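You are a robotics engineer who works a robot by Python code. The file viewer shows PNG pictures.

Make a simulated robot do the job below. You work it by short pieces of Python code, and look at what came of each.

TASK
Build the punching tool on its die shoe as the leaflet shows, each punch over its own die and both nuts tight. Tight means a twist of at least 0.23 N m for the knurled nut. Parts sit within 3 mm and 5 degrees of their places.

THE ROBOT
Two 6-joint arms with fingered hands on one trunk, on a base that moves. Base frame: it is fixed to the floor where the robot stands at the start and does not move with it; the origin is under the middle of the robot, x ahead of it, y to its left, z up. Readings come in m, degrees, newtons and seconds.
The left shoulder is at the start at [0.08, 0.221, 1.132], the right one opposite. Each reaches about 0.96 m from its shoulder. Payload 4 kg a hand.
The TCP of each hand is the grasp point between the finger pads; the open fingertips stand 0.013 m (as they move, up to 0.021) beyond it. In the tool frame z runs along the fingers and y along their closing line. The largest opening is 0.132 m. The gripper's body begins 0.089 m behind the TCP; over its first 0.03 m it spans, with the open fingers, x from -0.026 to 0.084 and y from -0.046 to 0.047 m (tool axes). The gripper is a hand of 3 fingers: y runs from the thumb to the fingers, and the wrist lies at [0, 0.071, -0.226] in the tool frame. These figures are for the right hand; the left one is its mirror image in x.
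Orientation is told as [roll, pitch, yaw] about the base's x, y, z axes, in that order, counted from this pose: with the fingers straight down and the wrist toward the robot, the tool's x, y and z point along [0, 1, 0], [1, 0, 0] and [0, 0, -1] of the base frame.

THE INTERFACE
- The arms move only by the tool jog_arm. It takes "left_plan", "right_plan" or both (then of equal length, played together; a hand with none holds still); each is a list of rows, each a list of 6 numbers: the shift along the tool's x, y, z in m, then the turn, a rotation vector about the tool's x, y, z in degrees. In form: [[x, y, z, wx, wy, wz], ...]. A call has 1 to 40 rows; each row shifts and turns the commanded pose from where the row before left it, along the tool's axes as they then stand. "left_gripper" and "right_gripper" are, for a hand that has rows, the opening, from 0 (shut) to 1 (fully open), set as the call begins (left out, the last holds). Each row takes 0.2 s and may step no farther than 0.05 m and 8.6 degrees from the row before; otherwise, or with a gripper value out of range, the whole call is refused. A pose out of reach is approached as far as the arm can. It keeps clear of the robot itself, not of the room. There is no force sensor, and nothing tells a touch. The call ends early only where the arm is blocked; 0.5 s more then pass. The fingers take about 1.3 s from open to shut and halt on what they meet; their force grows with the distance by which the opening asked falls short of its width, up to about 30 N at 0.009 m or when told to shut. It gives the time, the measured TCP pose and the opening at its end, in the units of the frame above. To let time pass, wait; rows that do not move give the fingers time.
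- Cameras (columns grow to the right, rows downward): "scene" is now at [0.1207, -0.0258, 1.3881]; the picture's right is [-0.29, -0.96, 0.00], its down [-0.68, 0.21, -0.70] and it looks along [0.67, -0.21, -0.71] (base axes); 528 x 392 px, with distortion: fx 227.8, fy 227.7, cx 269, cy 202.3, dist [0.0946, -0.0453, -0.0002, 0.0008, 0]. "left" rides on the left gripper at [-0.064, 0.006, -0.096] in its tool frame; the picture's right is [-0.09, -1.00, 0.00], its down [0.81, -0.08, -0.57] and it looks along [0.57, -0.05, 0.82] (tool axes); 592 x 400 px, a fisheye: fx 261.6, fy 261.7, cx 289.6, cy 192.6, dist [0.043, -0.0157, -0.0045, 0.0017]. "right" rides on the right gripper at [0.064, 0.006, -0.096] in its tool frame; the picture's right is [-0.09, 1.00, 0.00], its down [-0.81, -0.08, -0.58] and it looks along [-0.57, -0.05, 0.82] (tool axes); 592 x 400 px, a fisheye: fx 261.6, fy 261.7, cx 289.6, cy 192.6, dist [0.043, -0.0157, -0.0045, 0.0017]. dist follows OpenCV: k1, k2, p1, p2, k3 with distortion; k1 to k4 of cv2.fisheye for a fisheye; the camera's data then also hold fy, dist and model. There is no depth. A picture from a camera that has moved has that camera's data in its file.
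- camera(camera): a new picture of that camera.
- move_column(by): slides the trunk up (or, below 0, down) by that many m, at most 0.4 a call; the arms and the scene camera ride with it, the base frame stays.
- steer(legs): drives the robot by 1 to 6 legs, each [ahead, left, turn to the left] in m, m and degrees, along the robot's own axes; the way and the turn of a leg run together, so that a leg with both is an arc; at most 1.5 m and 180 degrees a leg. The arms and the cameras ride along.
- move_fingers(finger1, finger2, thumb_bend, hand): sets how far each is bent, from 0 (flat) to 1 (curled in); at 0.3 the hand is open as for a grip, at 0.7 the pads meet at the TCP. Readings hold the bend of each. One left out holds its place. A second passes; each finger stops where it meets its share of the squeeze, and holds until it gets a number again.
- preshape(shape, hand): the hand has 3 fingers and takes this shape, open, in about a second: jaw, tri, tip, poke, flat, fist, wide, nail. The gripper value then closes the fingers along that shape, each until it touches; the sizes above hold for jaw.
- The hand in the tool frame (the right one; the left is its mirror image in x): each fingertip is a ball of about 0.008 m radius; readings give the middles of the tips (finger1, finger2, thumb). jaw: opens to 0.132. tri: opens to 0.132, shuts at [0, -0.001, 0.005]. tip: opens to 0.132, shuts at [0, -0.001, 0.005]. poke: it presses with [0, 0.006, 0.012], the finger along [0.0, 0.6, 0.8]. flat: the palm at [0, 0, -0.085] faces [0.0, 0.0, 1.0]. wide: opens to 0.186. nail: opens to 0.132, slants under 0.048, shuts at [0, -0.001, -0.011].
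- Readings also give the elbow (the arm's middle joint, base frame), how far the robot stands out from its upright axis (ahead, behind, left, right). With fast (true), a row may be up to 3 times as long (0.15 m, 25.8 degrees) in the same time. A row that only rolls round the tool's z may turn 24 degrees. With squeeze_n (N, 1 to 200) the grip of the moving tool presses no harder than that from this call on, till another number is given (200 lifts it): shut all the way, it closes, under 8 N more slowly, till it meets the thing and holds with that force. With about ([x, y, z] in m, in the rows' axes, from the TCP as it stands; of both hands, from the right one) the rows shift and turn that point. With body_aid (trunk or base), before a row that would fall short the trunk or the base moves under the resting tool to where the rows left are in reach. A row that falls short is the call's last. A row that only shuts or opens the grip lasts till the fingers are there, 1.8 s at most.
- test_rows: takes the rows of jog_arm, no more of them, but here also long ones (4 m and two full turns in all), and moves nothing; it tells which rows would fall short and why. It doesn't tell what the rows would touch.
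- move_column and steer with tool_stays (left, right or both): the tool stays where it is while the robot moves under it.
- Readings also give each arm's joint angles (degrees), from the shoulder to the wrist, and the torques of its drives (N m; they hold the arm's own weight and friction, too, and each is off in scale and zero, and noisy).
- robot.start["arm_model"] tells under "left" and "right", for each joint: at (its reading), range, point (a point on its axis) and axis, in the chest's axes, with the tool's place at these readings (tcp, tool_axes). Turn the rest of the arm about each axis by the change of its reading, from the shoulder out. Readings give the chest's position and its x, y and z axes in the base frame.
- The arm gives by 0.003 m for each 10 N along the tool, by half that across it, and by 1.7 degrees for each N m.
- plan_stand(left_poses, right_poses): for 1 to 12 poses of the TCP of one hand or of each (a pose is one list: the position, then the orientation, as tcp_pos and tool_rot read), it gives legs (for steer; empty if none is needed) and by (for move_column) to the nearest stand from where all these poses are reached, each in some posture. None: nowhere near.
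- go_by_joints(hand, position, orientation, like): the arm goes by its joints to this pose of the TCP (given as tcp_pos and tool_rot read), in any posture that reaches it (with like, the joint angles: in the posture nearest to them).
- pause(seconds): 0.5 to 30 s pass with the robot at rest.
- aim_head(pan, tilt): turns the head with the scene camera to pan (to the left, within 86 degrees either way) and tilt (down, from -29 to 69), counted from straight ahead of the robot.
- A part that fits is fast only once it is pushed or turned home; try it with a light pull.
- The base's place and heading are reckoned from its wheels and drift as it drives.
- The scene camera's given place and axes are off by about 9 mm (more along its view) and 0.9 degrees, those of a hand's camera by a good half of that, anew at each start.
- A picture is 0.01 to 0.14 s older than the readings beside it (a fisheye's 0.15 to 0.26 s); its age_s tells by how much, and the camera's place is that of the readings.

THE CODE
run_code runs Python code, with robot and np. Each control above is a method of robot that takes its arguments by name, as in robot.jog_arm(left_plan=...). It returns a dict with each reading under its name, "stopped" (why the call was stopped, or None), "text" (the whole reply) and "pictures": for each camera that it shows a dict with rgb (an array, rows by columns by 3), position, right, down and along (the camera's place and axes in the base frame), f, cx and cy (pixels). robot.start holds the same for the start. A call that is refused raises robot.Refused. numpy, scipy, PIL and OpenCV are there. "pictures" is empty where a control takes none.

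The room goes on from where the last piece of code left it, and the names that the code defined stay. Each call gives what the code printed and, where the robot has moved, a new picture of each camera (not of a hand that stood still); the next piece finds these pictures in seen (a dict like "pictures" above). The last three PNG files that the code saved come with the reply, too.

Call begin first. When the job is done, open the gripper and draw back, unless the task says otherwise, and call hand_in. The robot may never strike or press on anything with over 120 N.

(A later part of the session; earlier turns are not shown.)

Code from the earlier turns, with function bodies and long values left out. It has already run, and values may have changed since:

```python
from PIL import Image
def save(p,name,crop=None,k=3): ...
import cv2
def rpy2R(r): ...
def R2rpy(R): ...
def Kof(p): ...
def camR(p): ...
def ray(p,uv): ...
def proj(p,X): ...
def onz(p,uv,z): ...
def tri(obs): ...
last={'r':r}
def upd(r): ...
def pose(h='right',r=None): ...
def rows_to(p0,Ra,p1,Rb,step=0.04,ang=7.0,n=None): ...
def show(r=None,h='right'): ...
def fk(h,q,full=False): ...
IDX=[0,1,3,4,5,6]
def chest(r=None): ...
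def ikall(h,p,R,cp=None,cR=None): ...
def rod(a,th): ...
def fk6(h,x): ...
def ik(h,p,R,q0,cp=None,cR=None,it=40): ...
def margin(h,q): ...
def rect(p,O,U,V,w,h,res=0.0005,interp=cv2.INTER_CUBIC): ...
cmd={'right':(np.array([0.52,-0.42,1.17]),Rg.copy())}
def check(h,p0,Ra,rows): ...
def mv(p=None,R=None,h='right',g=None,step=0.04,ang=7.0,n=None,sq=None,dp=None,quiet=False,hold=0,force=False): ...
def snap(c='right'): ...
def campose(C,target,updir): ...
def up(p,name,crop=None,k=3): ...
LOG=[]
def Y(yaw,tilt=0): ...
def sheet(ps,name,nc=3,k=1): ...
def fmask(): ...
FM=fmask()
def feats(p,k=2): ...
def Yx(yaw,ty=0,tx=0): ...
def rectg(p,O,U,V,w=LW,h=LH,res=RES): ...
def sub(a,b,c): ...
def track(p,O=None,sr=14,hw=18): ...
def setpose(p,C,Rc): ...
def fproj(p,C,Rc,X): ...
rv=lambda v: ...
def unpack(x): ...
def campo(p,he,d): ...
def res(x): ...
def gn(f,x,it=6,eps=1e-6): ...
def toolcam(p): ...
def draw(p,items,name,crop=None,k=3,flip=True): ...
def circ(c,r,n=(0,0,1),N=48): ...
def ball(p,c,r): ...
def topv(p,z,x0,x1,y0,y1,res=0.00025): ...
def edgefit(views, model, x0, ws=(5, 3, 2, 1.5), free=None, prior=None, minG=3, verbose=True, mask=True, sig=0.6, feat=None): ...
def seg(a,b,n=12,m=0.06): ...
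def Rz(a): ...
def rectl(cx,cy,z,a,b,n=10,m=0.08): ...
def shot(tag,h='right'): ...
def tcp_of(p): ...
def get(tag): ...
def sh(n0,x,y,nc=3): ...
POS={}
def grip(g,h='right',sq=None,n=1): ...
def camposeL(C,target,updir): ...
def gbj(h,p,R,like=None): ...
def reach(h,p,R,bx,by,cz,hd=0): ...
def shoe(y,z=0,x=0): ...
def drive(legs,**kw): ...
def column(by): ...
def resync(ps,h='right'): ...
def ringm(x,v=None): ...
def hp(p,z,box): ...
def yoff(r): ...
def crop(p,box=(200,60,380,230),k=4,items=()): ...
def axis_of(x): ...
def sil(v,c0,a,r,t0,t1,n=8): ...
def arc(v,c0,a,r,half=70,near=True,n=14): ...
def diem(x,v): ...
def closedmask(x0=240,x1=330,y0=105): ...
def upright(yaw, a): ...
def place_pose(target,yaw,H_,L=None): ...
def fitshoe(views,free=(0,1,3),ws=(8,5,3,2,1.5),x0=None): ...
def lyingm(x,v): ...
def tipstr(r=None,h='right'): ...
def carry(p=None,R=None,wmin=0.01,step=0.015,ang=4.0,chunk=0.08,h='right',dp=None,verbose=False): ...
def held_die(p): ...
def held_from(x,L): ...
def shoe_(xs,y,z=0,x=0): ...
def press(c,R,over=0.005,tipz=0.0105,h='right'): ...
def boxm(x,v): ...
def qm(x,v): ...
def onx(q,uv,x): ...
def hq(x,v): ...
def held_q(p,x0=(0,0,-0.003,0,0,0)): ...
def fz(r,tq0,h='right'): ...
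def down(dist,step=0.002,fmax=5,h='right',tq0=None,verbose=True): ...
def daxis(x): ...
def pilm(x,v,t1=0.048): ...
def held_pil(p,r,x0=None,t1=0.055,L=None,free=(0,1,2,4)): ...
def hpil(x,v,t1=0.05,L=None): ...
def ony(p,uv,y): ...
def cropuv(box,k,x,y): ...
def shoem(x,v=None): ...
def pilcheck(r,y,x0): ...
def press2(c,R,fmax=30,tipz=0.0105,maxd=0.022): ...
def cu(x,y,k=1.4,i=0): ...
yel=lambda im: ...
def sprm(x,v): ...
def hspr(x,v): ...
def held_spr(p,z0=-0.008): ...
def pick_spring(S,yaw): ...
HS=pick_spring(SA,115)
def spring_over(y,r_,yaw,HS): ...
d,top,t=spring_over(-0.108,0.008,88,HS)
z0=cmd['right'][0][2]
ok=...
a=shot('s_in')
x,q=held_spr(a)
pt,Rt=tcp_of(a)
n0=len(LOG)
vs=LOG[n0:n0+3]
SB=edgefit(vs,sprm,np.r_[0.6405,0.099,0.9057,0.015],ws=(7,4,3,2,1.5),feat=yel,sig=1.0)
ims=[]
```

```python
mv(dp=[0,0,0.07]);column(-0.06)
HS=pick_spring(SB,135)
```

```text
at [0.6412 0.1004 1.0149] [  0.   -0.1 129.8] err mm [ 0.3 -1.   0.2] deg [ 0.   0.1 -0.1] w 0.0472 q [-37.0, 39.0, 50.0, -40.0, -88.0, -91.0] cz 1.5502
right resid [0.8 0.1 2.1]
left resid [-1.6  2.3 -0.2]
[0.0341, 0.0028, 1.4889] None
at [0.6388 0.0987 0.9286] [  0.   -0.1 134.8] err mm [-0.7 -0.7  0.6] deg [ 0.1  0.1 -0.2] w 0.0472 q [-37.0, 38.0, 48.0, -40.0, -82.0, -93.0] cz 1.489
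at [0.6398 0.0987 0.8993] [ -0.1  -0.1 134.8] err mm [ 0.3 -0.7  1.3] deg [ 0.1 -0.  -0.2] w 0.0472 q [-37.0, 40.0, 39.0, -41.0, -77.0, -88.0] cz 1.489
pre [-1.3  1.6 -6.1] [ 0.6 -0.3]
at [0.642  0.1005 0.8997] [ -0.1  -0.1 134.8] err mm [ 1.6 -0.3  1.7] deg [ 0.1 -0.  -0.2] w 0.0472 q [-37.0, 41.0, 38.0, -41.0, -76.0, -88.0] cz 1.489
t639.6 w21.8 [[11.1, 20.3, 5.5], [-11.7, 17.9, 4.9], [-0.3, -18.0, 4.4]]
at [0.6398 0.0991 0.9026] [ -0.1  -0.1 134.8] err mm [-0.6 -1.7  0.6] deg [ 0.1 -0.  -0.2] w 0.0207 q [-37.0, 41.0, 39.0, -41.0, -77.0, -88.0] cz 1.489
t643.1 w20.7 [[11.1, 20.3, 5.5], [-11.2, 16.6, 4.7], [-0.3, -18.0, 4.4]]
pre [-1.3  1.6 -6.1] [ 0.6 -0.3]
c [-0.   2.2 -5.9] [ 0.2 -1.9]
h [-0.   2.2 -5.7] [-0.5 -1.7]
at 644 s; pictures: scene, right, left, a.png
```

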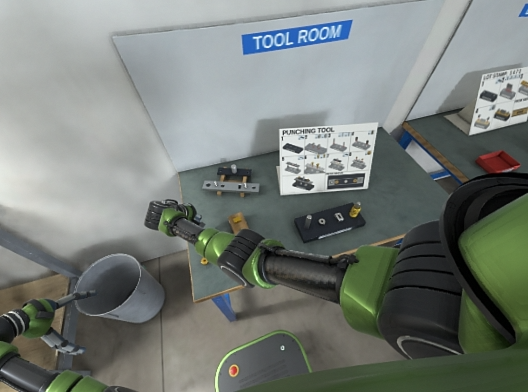

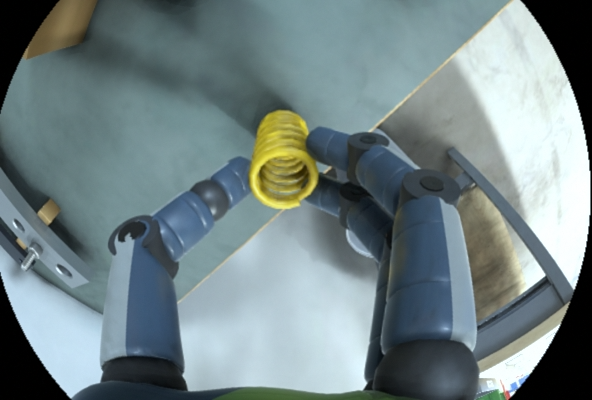

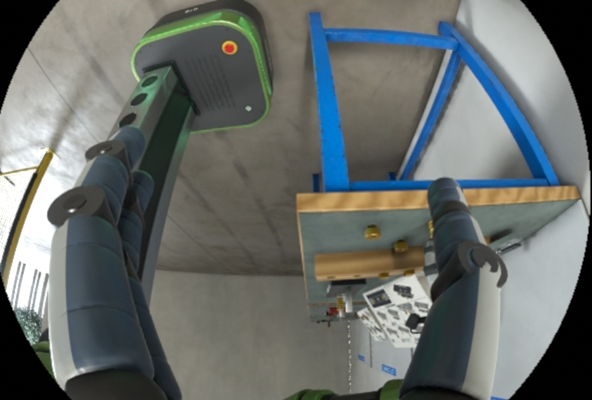

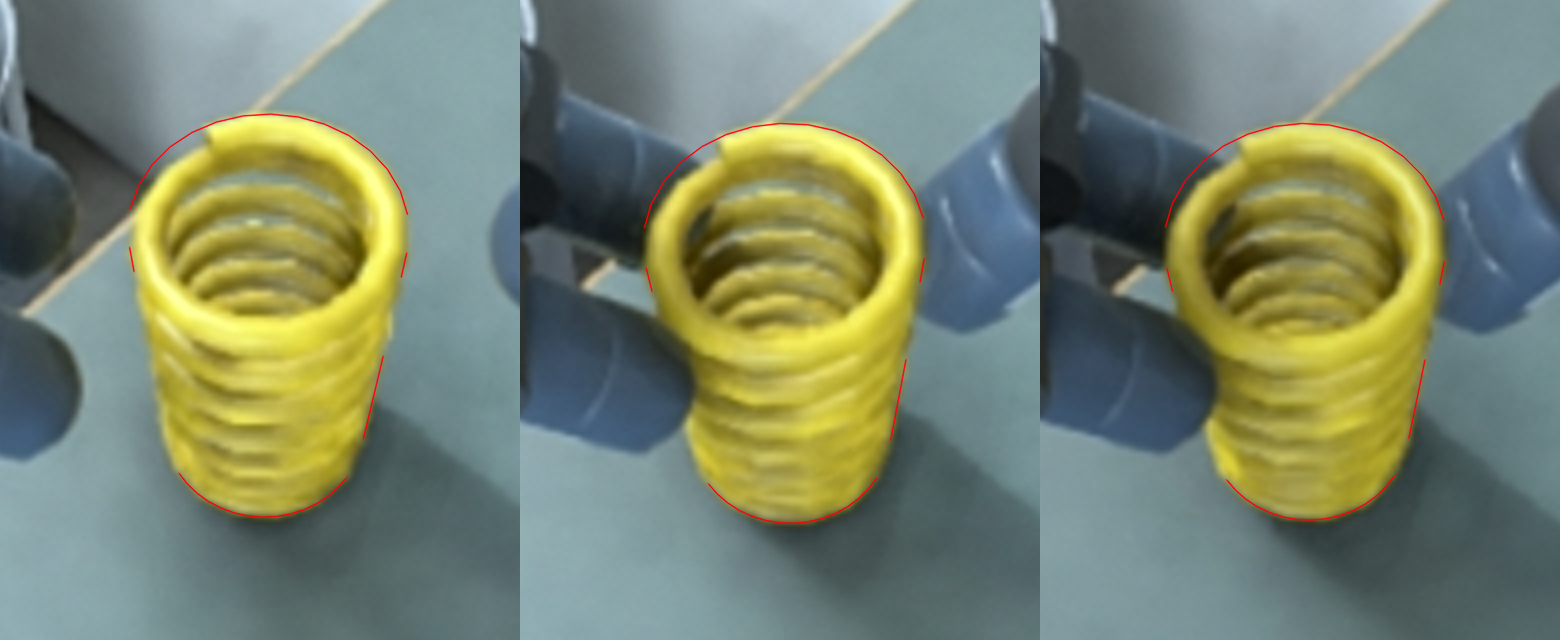

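```python
carry([0.655,0.05,0.915],Y(133),step=0.008);carry([0.66,0.02,0.975],Y(130),step=0.01);carry([0.62,-0.20,0.975],Y(112),step=0.012);carry([0.56,-0.30,1.04],Y(100),step=0.012)
SKIP={'L','R'}
d,top,t=spring_over(0.108,0.010,100,HS)
```

```text
at [0.6555 0.049  0.9155] [  0.2  -0.2 133.1] err mm [ 0.5 -1.   0.5] deg [0.  0.3 0.1] w 0.0207 q [-33.0, 36.0, 50.0, -40.0, -80.0, -95.0] cz 1.489
   t645.4 w20.7 [[11.1, 20.3, 5.5], [-11.2, 16.6, 4.7], [-0.3, -18.0, 4.4]]
at [0.6609 0.0186 0.9757] [  0.2   0.  129.8] err mm [ 0.9 -1.4  0.7] deg [-0.1  0.2 -0.2] w 0.0208 q [-30.0, 33.0, 65.0, -39.0, -90.0, -102.0] cz 1.489
   t647.4 w20.8 [[11.1, 20.3, 5.5], [-11.2, 16.6, 4.7], [-0.3, -18.0, 4.4]]
at [ 0.6185 -0.2008  0.9772] [  0.3   0.1 111.7] err mm [-1.5 -0.8  2.2] deg [-0.2  0.2 -0.3] w 0.0205 q [-10.0, 17.0, 89.0, -39.0, -95.0, -110.0] cz 1.4887
   t653.5 w20.5 [[12.1, 19.9, 5.3], [-12.1, 17.6, 3.7], [-0.3, -18.7, 4.2]]
at [ 0.5587 -0.3009  1.0411] [ 0.  -0.1 99.9] err mm [-1.3 -0.9  1.1] deg [ 0.1  0.  -0.1] w 0.0203 q [2.0, 12.0, 107.0, -41.0, -106.0, -118.0] cz 1.4892
   t657.1 w20.3 [[12.1, 19.9, 5.3], [-11.7, 17.6, 4.4], [-0.3, -18.0, 4.6]]
at [ 0.5147 -0.3444  1.0513] [ 0.6 -1.4 99.9] err mm [-1.3  0.3  1.2] deg [-0.3  0.1 -0.1] w 0.0201 q [9.0, 8.0, 115.0, -38.0, -105.0, -125.0] cz 1.4892
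   t659.0 w20.1 [[12.1, 19.9, 5.3], [-11.7, 17.6, 4.4], [-0.3, -18.0, 4.6]]
edgefit n 109 med|r| 0.25
shoe [ 0.5107 -0.451   0.8807 -2.0544]
s_hi [ 0.5  1.1 -6. ] [-0.8 -0.2]
edgefit n 12 med|r| 0.21
pillar top off [-0.5284 -0.2145  0.    ]
bottom - top [-0.289  -0.3402 37.9777] axis [ 0.0026  0.0203 -0.9998]
at 660 s; pictures: scene, right, a.png
```

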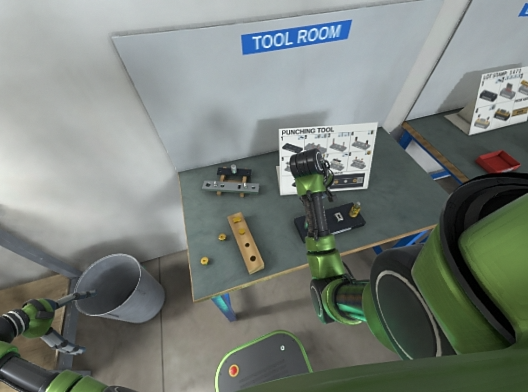

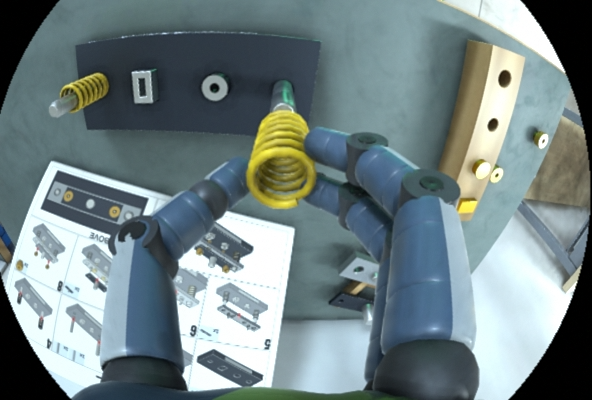

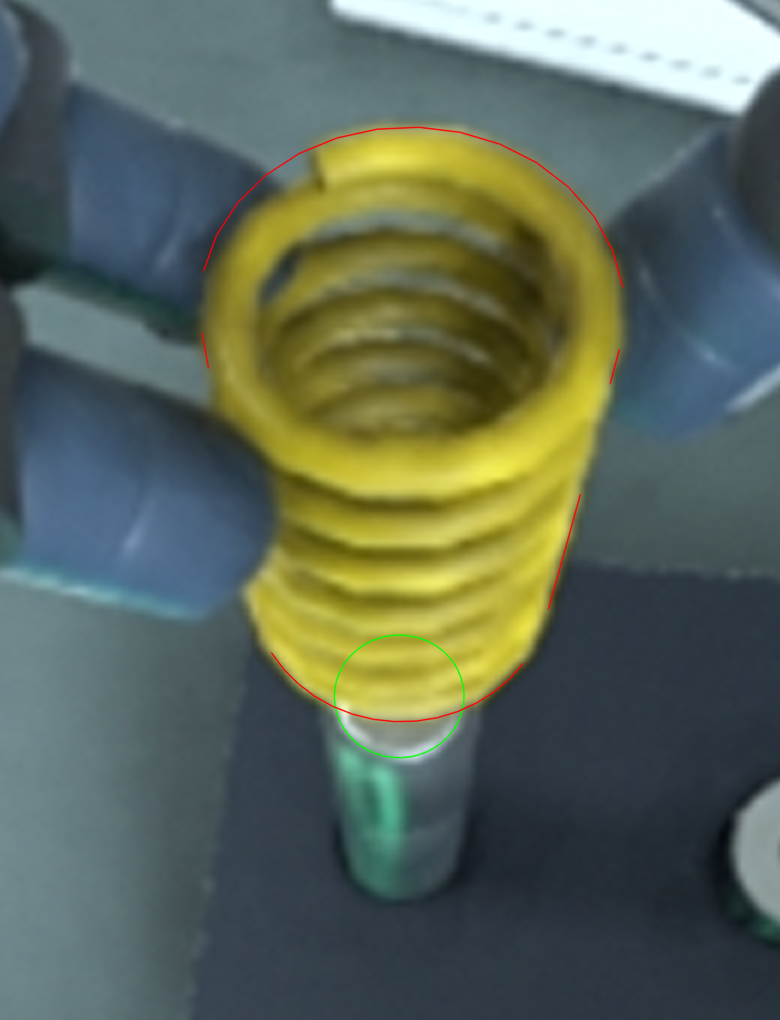

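```python
H_=dict(c=np.array([0.0005,0.0011,-0.006]),a=axis_of(np.radians([-0.6,-0.3])),L=0.0557)
pt,Rt=cmd['right'];b0=pt+Rt@(H_['c']+H_['a']*0.0557)
p,R=place_pose(b0-[0,0,0.033]+[0.0,0.0003,0],100,H_);mv(p,R,step=0.008)
z0=cmd['right'][0][2]
ok,tq=down(0.020,0.0025,fmax=4)
if ok: ok,tq=down(0.060,0.005,fmax=4.5,tq0=tq)
if ok: ok,tq=down(0.014,0.002,fmax=5)
print(ok,'travel',z0-cmd['right'][0][2]);a=shot('s_in');x,q=held_spr(a,-0.006);pt,Rt=tcp_of(a);print('top',pt+Rt@x[:3])
draw(a,[],'a.png',(200,70,370,260),5)
```

```text
at [ 0.5161 -0.3443  1.0198] [ 0.7 -0.1 99.9] err mm [ 0.2 -1.1  2.7] deg [-0.2  0.1 -0.1] w 0.0201 q [8.0, 6.0, 112.0, -38.0, -101.0, -121.0] cz 1.4892
  down [(1.0146, 1.8, 0.8), (1.0121, 1.6, 1.3), (1.0096, 1.4, 1.2), (1.0071, 0.5, 1.1), (1.0046, 2.3, 0.6), (1.0021, 1.6, 1.4), (0.9996, 1.5, 0.2), (0.9971, 1.9, 1.0)] t666.1 w20.1 [[12.1, 19.9, 5.3], [-11.7, 17.6, 4.4], [-0.3, -18.0, 4.6]]
  down [(0.9921, 3.2, 1.1), (0.9871, 2.8, 0.9), (0.9821, 2.6, 1.2), (0.9771, 2.4, 1.4), (0.9721, 2.3, 1.1), (0.9671, 0.8, 0.8), (0.9621, 2.7, 1.6), (0.9571, 2.4, 1.4), (0.9521, 2.4, 1.4), (0.9471, 1.3, 0.1), (0.9421, 2.4, 2.0), (0.9371, 2.2, 1.7)] t674.6 w20.7 [[12.3, 21.4, 5.3], [-11.7, 17.6, 4.4], [-0.3, -18.0, 4.6]]
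  down [(0.9351, 2.1, 1.3), (0.9331, 1.9, -0.5), (0.9311, 1.5, 1.1), (0.9291, 1.7, 0.7), (0.9271, 3.4, 1.5), (0.9251, 4.2, 4.9), (0.9231, 5.7, 7.9)] t679.0 w20.9 [[12.2, 20.4, 5.1], [-11.7, 17.6, 4.4], [-0.3, -18.0, 4.6]]
False travel 0.09399999999999964
s_in [ 0.4  1.3 -6. ] [-0.4 -0.7]
top [ 0.5154 -0.3429  0.9332]
at 679 s; pictures: scene, right, a.png
```

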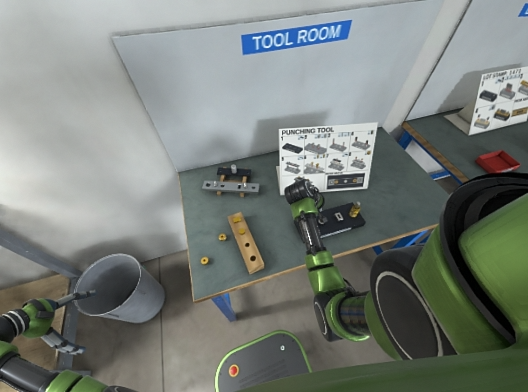

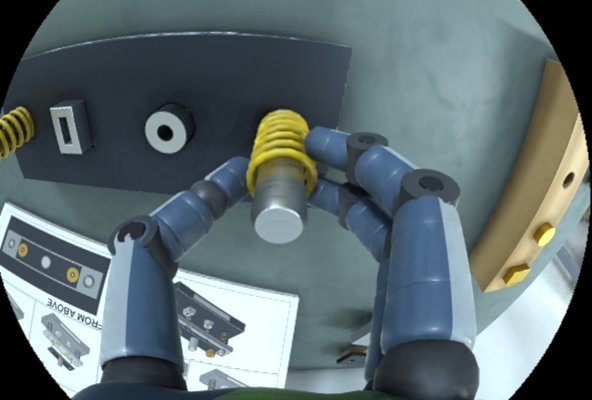

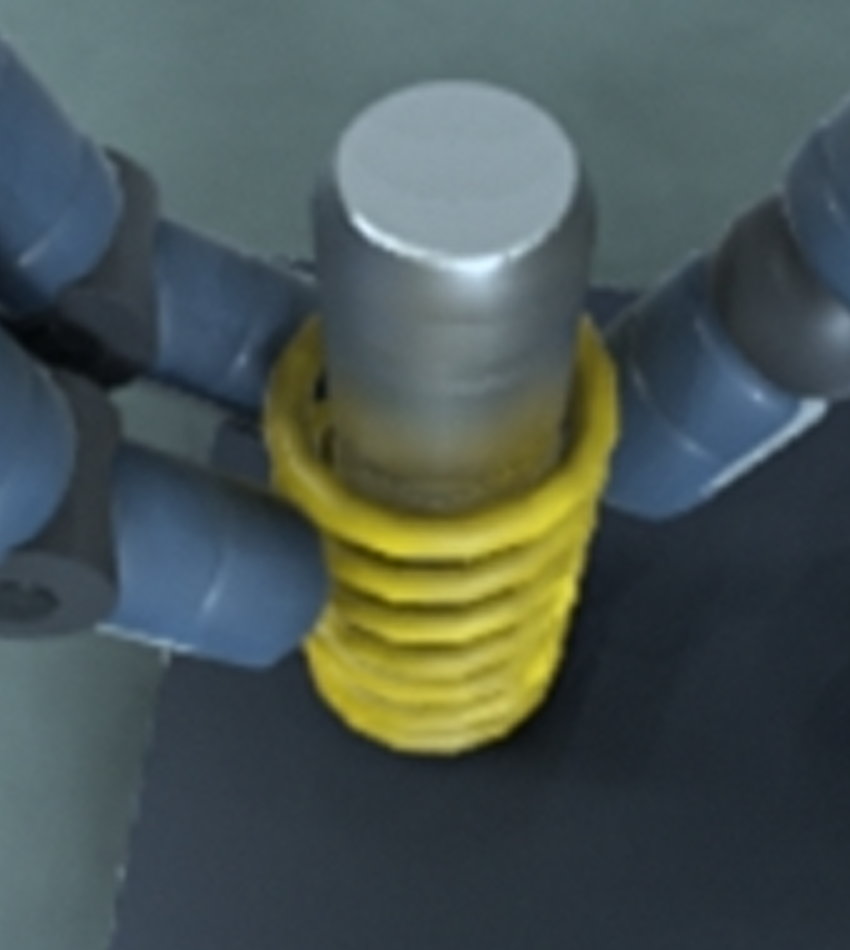

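```python
mv(dp=[0,0,0.003]);grip(0.22);grip(0.36);mv(dp=[0,0,0.11],step=0.015)
mv([0.62,-0.2,1.05],Y(110),g=0.7)
column(-0.07)
n0=len(LOG)
for p,R in [([0.74,-0.16,1.02],Y(100)),([0.76,-0.06,1.02],Y(115)),([0.78,-0.11,0.99],Y(150)),([0.80,-0.14,0.98],Y(80,-25))]:
    try: mv(p,R);shot('hp')
    except Exception as e: print(p,e)
resync(LOG[n0:])
sheet(LOG[n0:],'a.png',2,1.4)
```

```text
at [ 0.5162 -0.344   0.9283] [ 0.6 -0.2 99.9] err mm [ 0.3 -0.8  2.2] deg [-0.1 -0.  -0.1] w 0.0208 q [8.0, 3.0, 100.0, -38.0, -89.0, -112.0] cz 1.489
at [ 0.516  -0.3439  1.0377] [ 0.6 -0.1 99.9] err mm [ 0.1 -0.7  1.6] deg [-0.2 -0.  -0.1] w 0.0466 q [8.0, 7.0, 114.0, -39.0, -103.0, -123.0] cz 1.4891
at [ 0.6217 -0.1994  1.0509] [  0.3   0.2 109.9] err mm [1.7 0.6 0.9] deg [-0.3  0.2 -0.1] w 0.0938 q [-10.0, 21.0, 96.0, -41.0, -105.0, -115.0] cz 1.4891
right resid [1.1 1.1 2. ]
left resid [-1.3  3.2  0.6]
[0.0325, 0.0009, 1.4193] None
at [ 0.742  -0.1608  1.0198] [ 0.2  0.2 99.9] err mm [ 2.  -0.8 -0.2] deg [-0.2  0.2 -0.1] w 0.0938 q [-12.0, 45.0, 63.0, -42.0, -105.0, -100.0] cz 1.4197
at [ 0.7618 -0.0593  1.0203] [  0.3   0.  114.9] err mm [1.8 0.7 0.3] deg [-0.1  0.3 -0.1] w 0.0938 q [-20.0, 51.0, 52.0, -40.0, -96.0, -102.0] cz 1.4197
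at [ 0.782  -0.1085  0.9907] [  0.2   0.2 149.8] err mm [2.  1.5 0.7] deg [-0.3 -0.1 -0.2] w 0.0938 q [-13.0, 43.0, 62.0, -28.0, -75.0, -136.0] cz 1.4197
at [ 0.8014 -0.1398  0.9807] [-25.    0.2  79.5] err mm [1.4 0.2 0.7] deg [-0.2  0.  -0.5] w 0.0938 q [-15.0, 43.0, 55.0, -46.0, -95.0, -61.0] cz 1.4197
resync [1.3 0.5 0.1] [-0.14  0.05 -0.19]
at 696 s; pictures: scene, right, left, a.png
```

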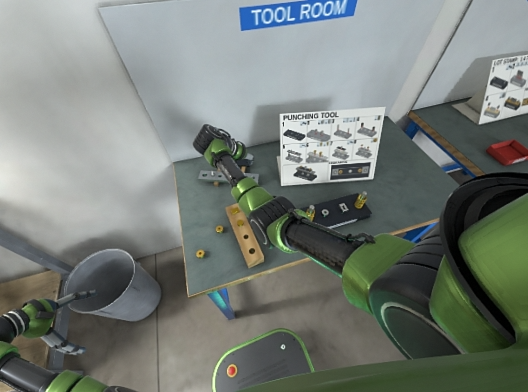

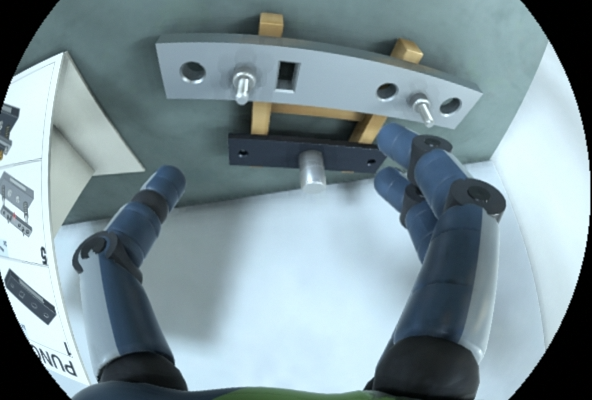

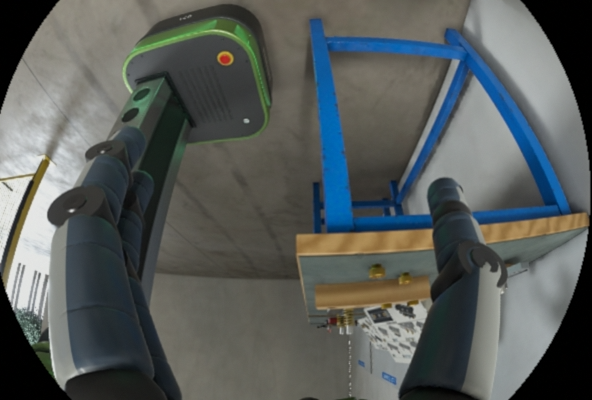

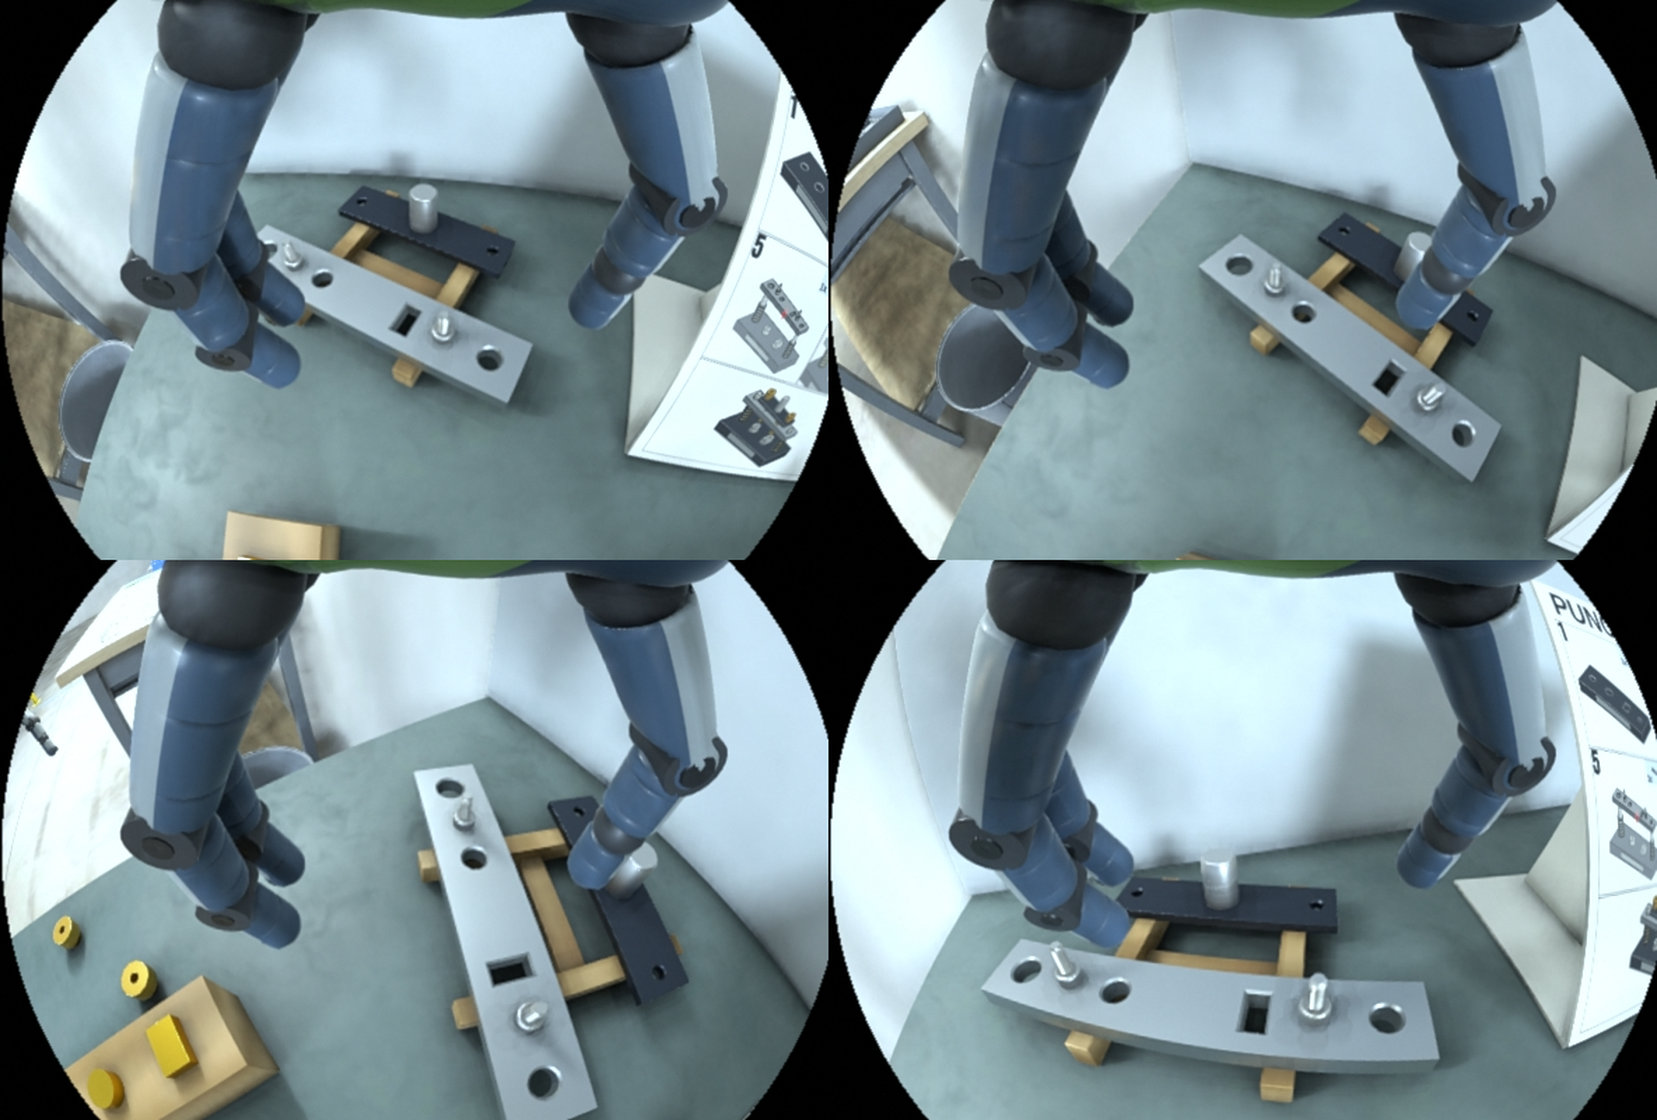

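```python
vs=LOG[n0:n0+4]
m=FM.copy();cv2.fillPoly(m,[np.array([(370,115),(460,115),(510,195),(500,400),(360,400),(405,260),(368,190)],np.int32),np.array([(70,400),(70,240),(160,158),(192,175),(150,260),(190,400)],np.int32)],0)
for v in vs: v['mask']=m
def holdm(x,v=None):
    R=Rz(x[3])
    ls=rectl(0,0,0,x[4],x[5],24,0.03)+[circ([0,x[6],0],x[7],N=20),circ([0,x[8],0],x[9],N=20),circ([0,x[10],0],x[11],N=20)]+rectl(0,x[12],0,x[13],x[14],5,0.15)
    return [l@R.T+x[:3] for l in ls]
c0=(POS['hL']+POS['hR'])/2
HO=edgefit(vs,holdm,np.r_[c0,-24.2,0.05,0.26,0.108,0.0115,-0.108,0.0095,0.04,0.009,-0.04,0.028,0.016],ws=(5,3,2,1.5));print(HO)
def hold_(x,y,z=0,X=None):
    X=HO if X is None else X;return X[:3]+Rz(X[3])@np.array([x,y,z])
ims=[]
for v in vs[1:]:
    ims.append(rect(v,hold_(0.04,0.14),-Rz(HO[3])[:,1],-Rz(HO[3])[:,0],0.28,0.08,0.0002))
Image.fromarray(np.vstack(ims)).save('a.png')
def cu2(x,y,k=1.4):
    x/=k;y/=k;return vs[int(y//400)*2+int(x//592)],(591-x%592,399-y%400)
for nm,pp_ in dict(studL=[(287,243),(1273,266),(466,800),(1057,946)],studR=[(445,312),(1436,388),(541,1008),(1318,978)],shank=[(423,191),(1218,858)],tL=[(362,202),(1344,231),(578,812),(1138,891)],tR=[(492,251),(1473,314),(658,971),(1316,904)]).items():
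    X,e=tri([cu2(*a) for a in pp_]);POS[nm]=X;print(nm,X,Rz(HO[3]).T@(X-HO[:3]),e)
```

```text
edgefit n 590 med|r| 0.3
[  0.835   -0.1002   0.8856 -24.2326   0.0501   0.2642   0.1073   0.0107  -0.1073   0.0086   0.0391   0.0084  -0.04     0.0258   0.0125]
studL [ 0.8661 -0.0353  0.9105] [0.0017 0.0719 0.0249] [0.8, 1.3, 1.3, 1.9]
studR [ 0.8081 -0.1642  0.912 ] [ 0.0017 -0.0695  0.0263] [1.8, 2.4, 0.8, 1.7]
shank [ 0.9305 -0.1417  0.9131] [0.1041 0.0013 0.0275] [0.5, 0.6]
tL [ 0.9515 -0.0787  0.8815] [ 0.0973  0.0674 -0.0042] [1.1, 0.5, 0.4, 1.1]
tR [ 0.897  -0.2045  0.8804] [ 0.0994 -0.0697 -0.0052] [1.3, 1.3, 0.6, 0.1]
at 696 s; pictures: a.png
```

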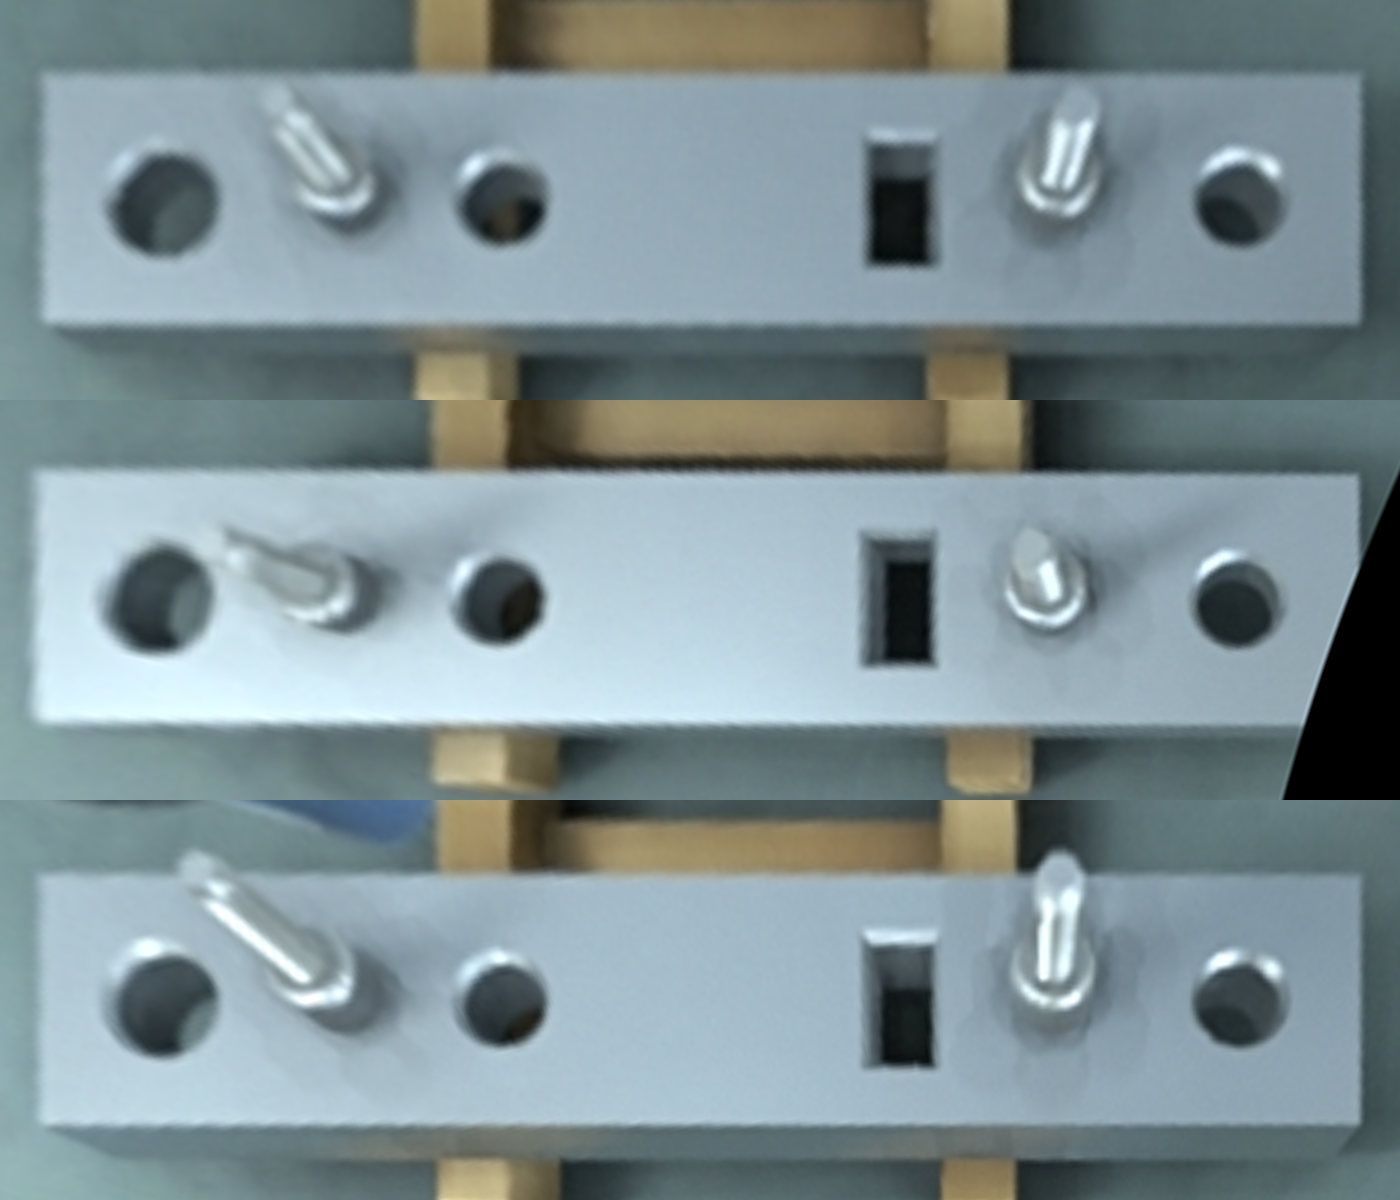

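```python
def reachA(h,p,R,bx,by,cz,hd=0):
    q,e=ik(h,p,R,[0,20,0,80,-20,-70,-140],np.array([bx,by,cz]),Rz(hd))
    if e>1e-3 or q[6]>0: return None
    P_=fk6(h,q[IDX])[3]@Rz(hd).T+[bx,by,cz]
    return (round(margin(h,q)),q[IDX].round().astype(int).tolist(),P_[2].round(2).tolist())
for bx,by in [(0.15,-0.33),(0.19,-0.33),(0.22,-0.33),(0.22,-0.36),(0.25,-0.36)]:
    print(bx,by)
    for cz in (1.3,1.36,1.42): print('   pick',cz,reachA('right',[0.835,-0.1,0.882],Y(155.8),bx,by,cz),' top',reachA('right',[0.93,-0.142,0.90],Y(155.8),bx,by,cz))
    for cz in (1.5,1.57): print('   place',cz,reachA('right',[0.51,-0.451,0.995],Y(177.8),bx,by,cz),reachA('right',[0.51,-0.451,0.945],Y(177.8),bx,by,cz))
```

```text
0.15 -0.33
   pick 1.3 None  top None
   pick 1.36 None  top None
   pick 1.42 None  top None
   place 1.5 (16, [-26, -21, 131, -18, -75, -153], [0.14, -0.59, 1.14]) (22, [-26, -22, 124, -19, -66, -150], [0.13, -0.6, 1.14])
   place 1.57 (23, [-26, -22, 121, -20, -63, -149], [0.13, -0.6, 1.21]) (27, [-26, -22, 112, -22, -55, -145], [0.13, -0.6, 1.21])
0.19 -0.33
   pick 1.3 None  top None
   pick 1.36 None  top None
   pick 1.42 None  top None
   place 1.5 (12, [-31, -27, 135, -21, -74, -147], [0.15, -0.62, 1.15]) (19, [-31, -28, 128, -22, -66, -144], [0.14, -0.62, 1.15])
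   place 1.57 (23, [-31, -28, 124, -23, -63, -142], [0.14, -0.63, 1.22]) (31, [-31, -28, 116, -25, -56, -139], [0.15, -0.62, 1.22])
0.22 -0.33
   pick 1.3 (35, [-45, 56, 39, -38, -80, -109], [0.53, -0.32, 1.12])  top None
   pick 1.36 (13, [-45, 62, 15, -41, -67, -98], [0.54, -0.3, 1.22])  top None
   pick 1.42 None  top None
   place 1.5 (9, [-36, -31, 138, -24, -74, -142], [0.17, -0.65, 1.16]) (17, [-36, -32, 130, -26, -66, -138], [0.16, -0.65, 1.16])
   place 1.57 (20, [-36, -32, 127, -26, -63, -136], [0.16, -0.65, 1.23]) (29, [-36, -32, 118, -28, -56, -132], [0.17, -0.65, 1.23])
0.22 -0.36
   pick 1.3 None  top None
   pick 1.36 None  top None
   pick 1.42 None  top None
   place 1.5 (11, [-43, -28, 136, -28, -79, -136], [0.19, -0.68, 1.15]) (19, [-43, -29, 128, -29, -71, -132], [0.19, -0.68, 1.15])
   place 1.57 (22, [-43, -29, 125, -29, -68, -130], [0.19, -0.68, 1.22]) (31, [-43, -29, 116, -31, -61, -126], [0.19, -0.68, 1.22])
0.25 -0.36
   pick 1.3 (33, [-49, 56, 37, -38, -82, -105], [0.54, -0.33, 1.12])  top None
   pick 1.36 (10, [-49, 64, 12, -41, -68, -93], [0.56, -0.32, 1.23])  top None
   pick 1.42 None  top None
   place 1.5 (9, [-50, -32, 138, -31, -81, -130], [0.22, -0.71, 1.16]) (17, [-50, -33, 130, -32, -73, -125], [0.22, -0.71, 1.16])
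   place 1.57 (20, [-50, -33, 127, -32, -70, -123], [0.22, -0.71, 1.23]) (29, [-50, -32, 118, -34, -64, -118], [0.22, -0.71, 1.23])
at 696 s; pictures: none, as the robot has not moved
```

```python
for bx,by in [(0.22,-0.28),(0.22,-0.30),(0.25,-0.27),(0.25,-0.29),(0.28,-0.27)]:
    print(bx,by)
    for cz in (1.36,1.42): print('   pick',cz,reachA('right',[0.835,-0.1,0.882],Y(155.8),bx,by,cz))
    for cz in (1.57,): print('   place',cz,reachA('right',[0.51,-0.451,1.0],Y(177.8),bx,by,cz),reachA('right',[0.51,-0.451,0.945],Y(177.8),bx,by,cz))
print(last['r']['stands out'],last['r']['trunk travel left (down, up)'],cmd['left'][0])
```

```text
0.22 -0.28
   pick 1.36 (38, [-42, 46, 47, -37, -77, -110], [0.52, -0.3, 1.13])
   pick 1.42 (28, [-42, 50, 30, -40, -67, -102], [0.53, -0.29, 1.21])
   place 1.57 (18, [-20, -36, 129, -17, -57, -153], [0.12, -0.57, 1.25]) (23, [-20, -35, 119, -19, -48, -149], [0.12, -0.57, 1.24])
0.22 -0.3
   pick 1.36 (37, [-44, 50, 39, -38, -75, -107], [0.52, -0.31, 1.15])
   pick 1.42 None
   place 1.57 (18, [-27, -35, 129, -21, -59, -145], [0.13, -0.61, 1.24]) (28, [-27, -34, 119, -24, -51, -141], [0.14, -0.6, 1.24])
0.25 -0.27
   pick 1.36 (32, [-43, 39, 59, -37, -83, -113], [0.52, -0.31, 1.09])
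   pick 1.42 (41, [-43, 40, 48, -38, -74, -106], [0.52, -0.31, 1.16])
   place 1.57 (16, [-21, -42, 131, -18, -54, -151], [0.12, -0.57, 1.26]) (25, [-21, -40, 122, -21, -46, -147], [0.13, -0.57, 1.26])
0.25 -0.29
   pick 1.36 (34, [-45, 42, 54, -37, -81, -110], [0.53, -0.31, 1.11])
   pick 1.42 (38, [-45, 44, 40, -39, -72, -103], [0.53, -0.31, 1.18])
   place 1.57 (16, [-29, -40, 131, -23, -57, -142], [0.14, -0.62, 1.26]) (26, [-29, -39, 121, -26, -50, -137], [0.15, -0.61, 1.25])
0.28 -0.27
   pick 1.36 (29, [-45, 35, 66, -37, -86, -113], [0.53, -0.32, 1.08])
   pick 1.42 (37, [-45, 35, 56, -38, -78, -107], [0.53, -0.32, 1.14])
   place 1.57 (14, [-28, -47, 133, -24, -53, -141], [0.14, -0.61, 1.28]) (22, [-28, -44, 123, -26, -46, -137], [0.15, -0.6, 1.28])
[0.805, 0.29, 0.595, 0.307] [-0.672, 0.168] [0.42 0.42 0.9 ]
at 696 s; pictures: none, as the robot has not moved
```

```python
mv([0.62,-0.14,1.0],Y(115,-15),g=0.55)
column(0.13)
mv([0.45,-0.10,1.10],Y(130,-15))
pl,Rl=cmd['left'];print(reach('left',[0.2,0.42,1.12],Rl,0.0325,0.001,1.55))
mv([0.2,0.42,1.12],h='left')
drive([[0,-0.287,0]])
a=robot.camera(camera='left')['pictures']['left']
r=upd(robot.aim_head(pan=-5,tilt=69))
```

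```text
at [ 0.6207 -0.1402  0.9999] [-15.    0.1 114.9] err mm [ 0.7 -0.2 -0.1] deg [-0.1 -0.  -0.1] w 0.0722 q [-15.0, 15.0, 108.0, -38.0, -98.0, -108.0] cz 1.4192
right resid [-1.7  0.  -1.2]
left resid [-1.7  1.7 -3.4]
[0.0331, 0.0014, 1.5494] None
at [ 0.4493 -0.1006  1.0999] [-14.9   0.  129.6] err mm [-0.7 -0.6 -0.1] deg [-0.1  0.1 -0.4] w 0.0722 q [-29.0, -10.0, 132.0, -37.0, -97.0, -108.0] cz 1.5477
None
Traceback (most recent call last):
  File "code93", line 6, in <module>
    mv([0.2,0.42,1.12],h='left')
    ~~^^^^^^^^^^^^^^^^^^^^^^^^^^
  File "code11", line 23, in mv
    if q is None and not force: raise Exception('path unreachable')
                                ^^^^^^^^^^^^^^^^^^^^^^^^^^^^^^^^^^^
Exception: path unreachable
at 702 s; pictures: scene, right, left
```

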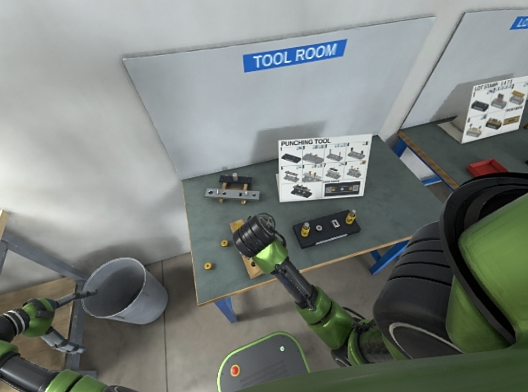

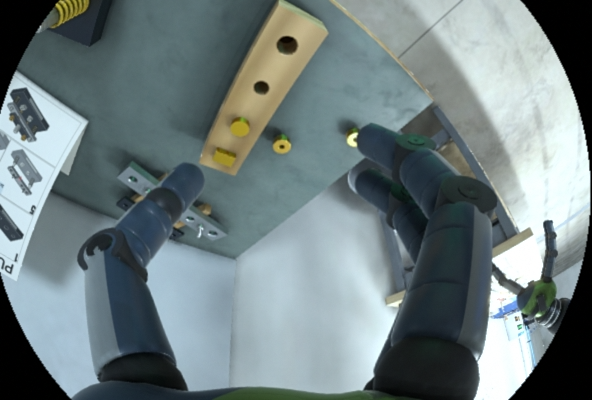

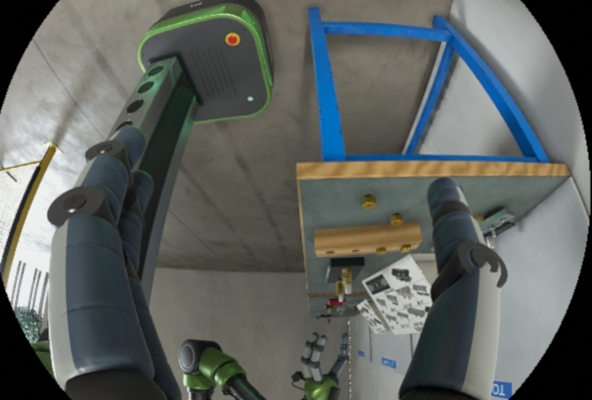

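```python
cands=[]
for x_ in (0.30,0.36,0.42):
  for roll in (25,45,60):
    for yaw in (170,190,210):
        p=np.array([x_,0.36,1.13]);R=rpy2R([roll,2,yaw]);q,mm,ez=check('left',*cmd['left'],rows_to(*cmd['left'],p,R))
        if q is not None: cands.append((round(min(mm,margin('left',q)),1),x_,roll,yaw,q[IDX].round().tolist()))
cands.sort(reverse=True);print(cands[:6])
_,x_,roll,yaw,_=cands[0]
mv([x_,0.36,1.13],rpy2R([roll,2,yaw]),h='left')
drive([[0,-0.287,0]])
r=upd(robot.aim_head(pan=-5,tilt=69))
```

```text
[(9.6, 0.42, 25, 170, [44.0, 1.0, 122.0, 49.0, -105.0, 156.0]), (9.4, 0.36, 25, 190, [54.0, -11.0, 135.0, 45.0, -99.0, 163.0]), (7.9, 0.3, 25, 190, [65.0, -16.0, 139.0, 50.0, -106.0, 155.0]), (5.6, 0.42, 45, 170, [49.0, 6.0, 108.0, 64.0, -109.0, 163.0]), (4.3, 0.36, 25, 170, [52.0, -5.0, 129.0, 52.0, -111.0, 153.0]), (4.3, 0.3, 45, 210, [79.0, -19.0, 133.0, 60.0, -101.0, 168.0])]
at [0.4185 0.3597 1.1291] [ 24.9   1.8 169.7] err mm [-1.5 -0.3 -0.9] deg [ 0.1  0.2 -0.3] w 0.132 q [44.0, 1.0, 123.0, 50.0, -106.0, 156.0] cz 1.5477
base [0.0302 0.0036 0.3   ] -> [ 0.0341 -0.2859 -0.    ] None
right resid [-3.2  3.2  0. ]
left resid [-5.2  1.4  0.3]
at 707 s; pictures: scene, right, left
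```

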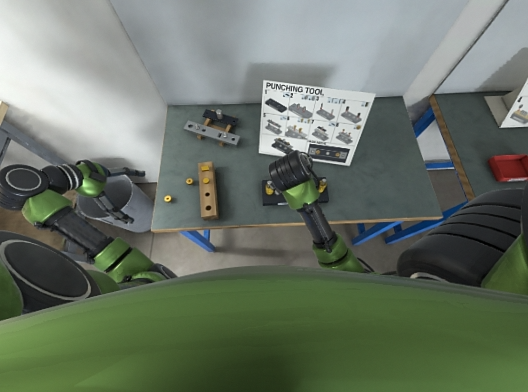

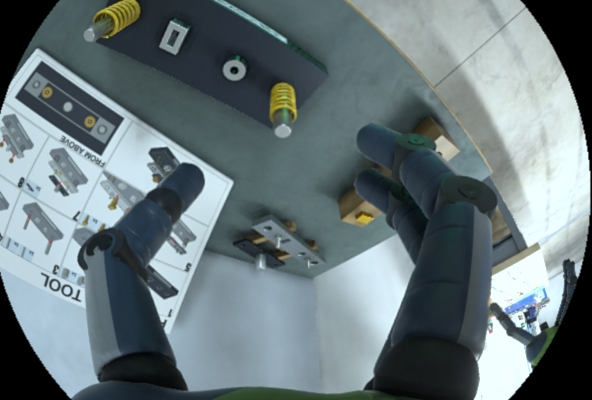

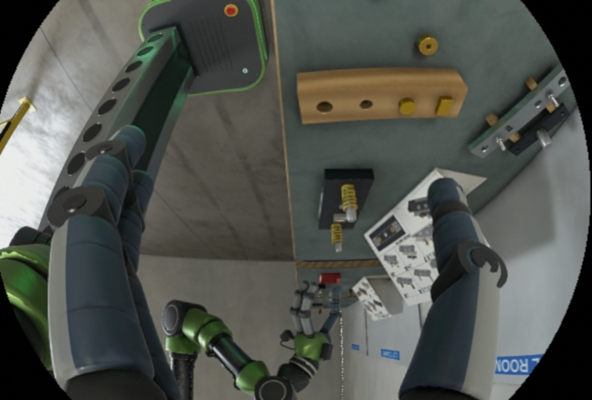

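```python
drive([[0.186,0,0]])
ps=[shot('sync')];resync(ps);cmd['left']=pose('left')
n0=len(LOG)
for p,R in [([0.56,-0.43,1.06],Y(140)),([0.51,-0.45,1.05],Y(177.8,0)),([0.52,-0.45,1.06],Y(110,0))]:
    mv(p,R);a=shot('sh');a['mask']=m
resync(LOG[n0:])
xs=fitshoe(LOG[n0:],ws=(10,6,4,3,2,1.5))
Image.fromarray(np.hstack([draw(v,[(l,(255,0,0)) for l in shoem(xs)]+[(circ(shoe_(xs,0.108,0.084),0.008),(0,255,0)),(circ(shoe_(xs,-0.108,0.084),0.006),(0,255,0))],None,(100,0,500,250),2) for v in LOG[n0+1:]])).save('a.png')
```

```text
base [ 0.0342 -0.2857 -0.    ] -> [ 0.2183 -0.2845  0.    ] None
right resid [-3.2  5.2  0.2]
left resid [-5.3  3.9  1. ]
resync [-2.8  4.3  0.4] [-0.03  0.26 -0.22]
at [ 0.5607 -0.4306  1.0587] [  0.2   0.  140.1] err mm [ 0.7 -0.6 -1.3] deg [-0.2  0.1  0.1] w 0.0722 q [-30.0, -19.0, 133.0, -38.0, -96.0, -120.0] cz 1.5495
at [ 0.5095 -0.4508  1.0511] [  0.2   0.4 177.8] err mm [-0.5 -0.8  1.1] deg [-0.2 -0.4 -0. ] w 0.0722 q [-22.0, -36.0, 141.0, -17.0, -69.0, -155.0] cz 1.5479
at [ 0.5198 -0.4509  1.0599] [ -0.1   0.2 109.9] err mm [-0.2 -0.9 -0.1] deg [-0.2 -0.2 -0.1] w 0.0722 q [-32.0, -21.0, 134.0, -44.0, -115.0, -97.0] cz 1.5497
resync [-0.5 -0.9 -0.2] [-0.19 -0.08 -0.02]
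edgefit n 262 med|r| 0.31
shoe [ 0.5069 -0.4483  0.8807 -2.2479]
at 717 s; pictures: scene, right, left, a.png
```

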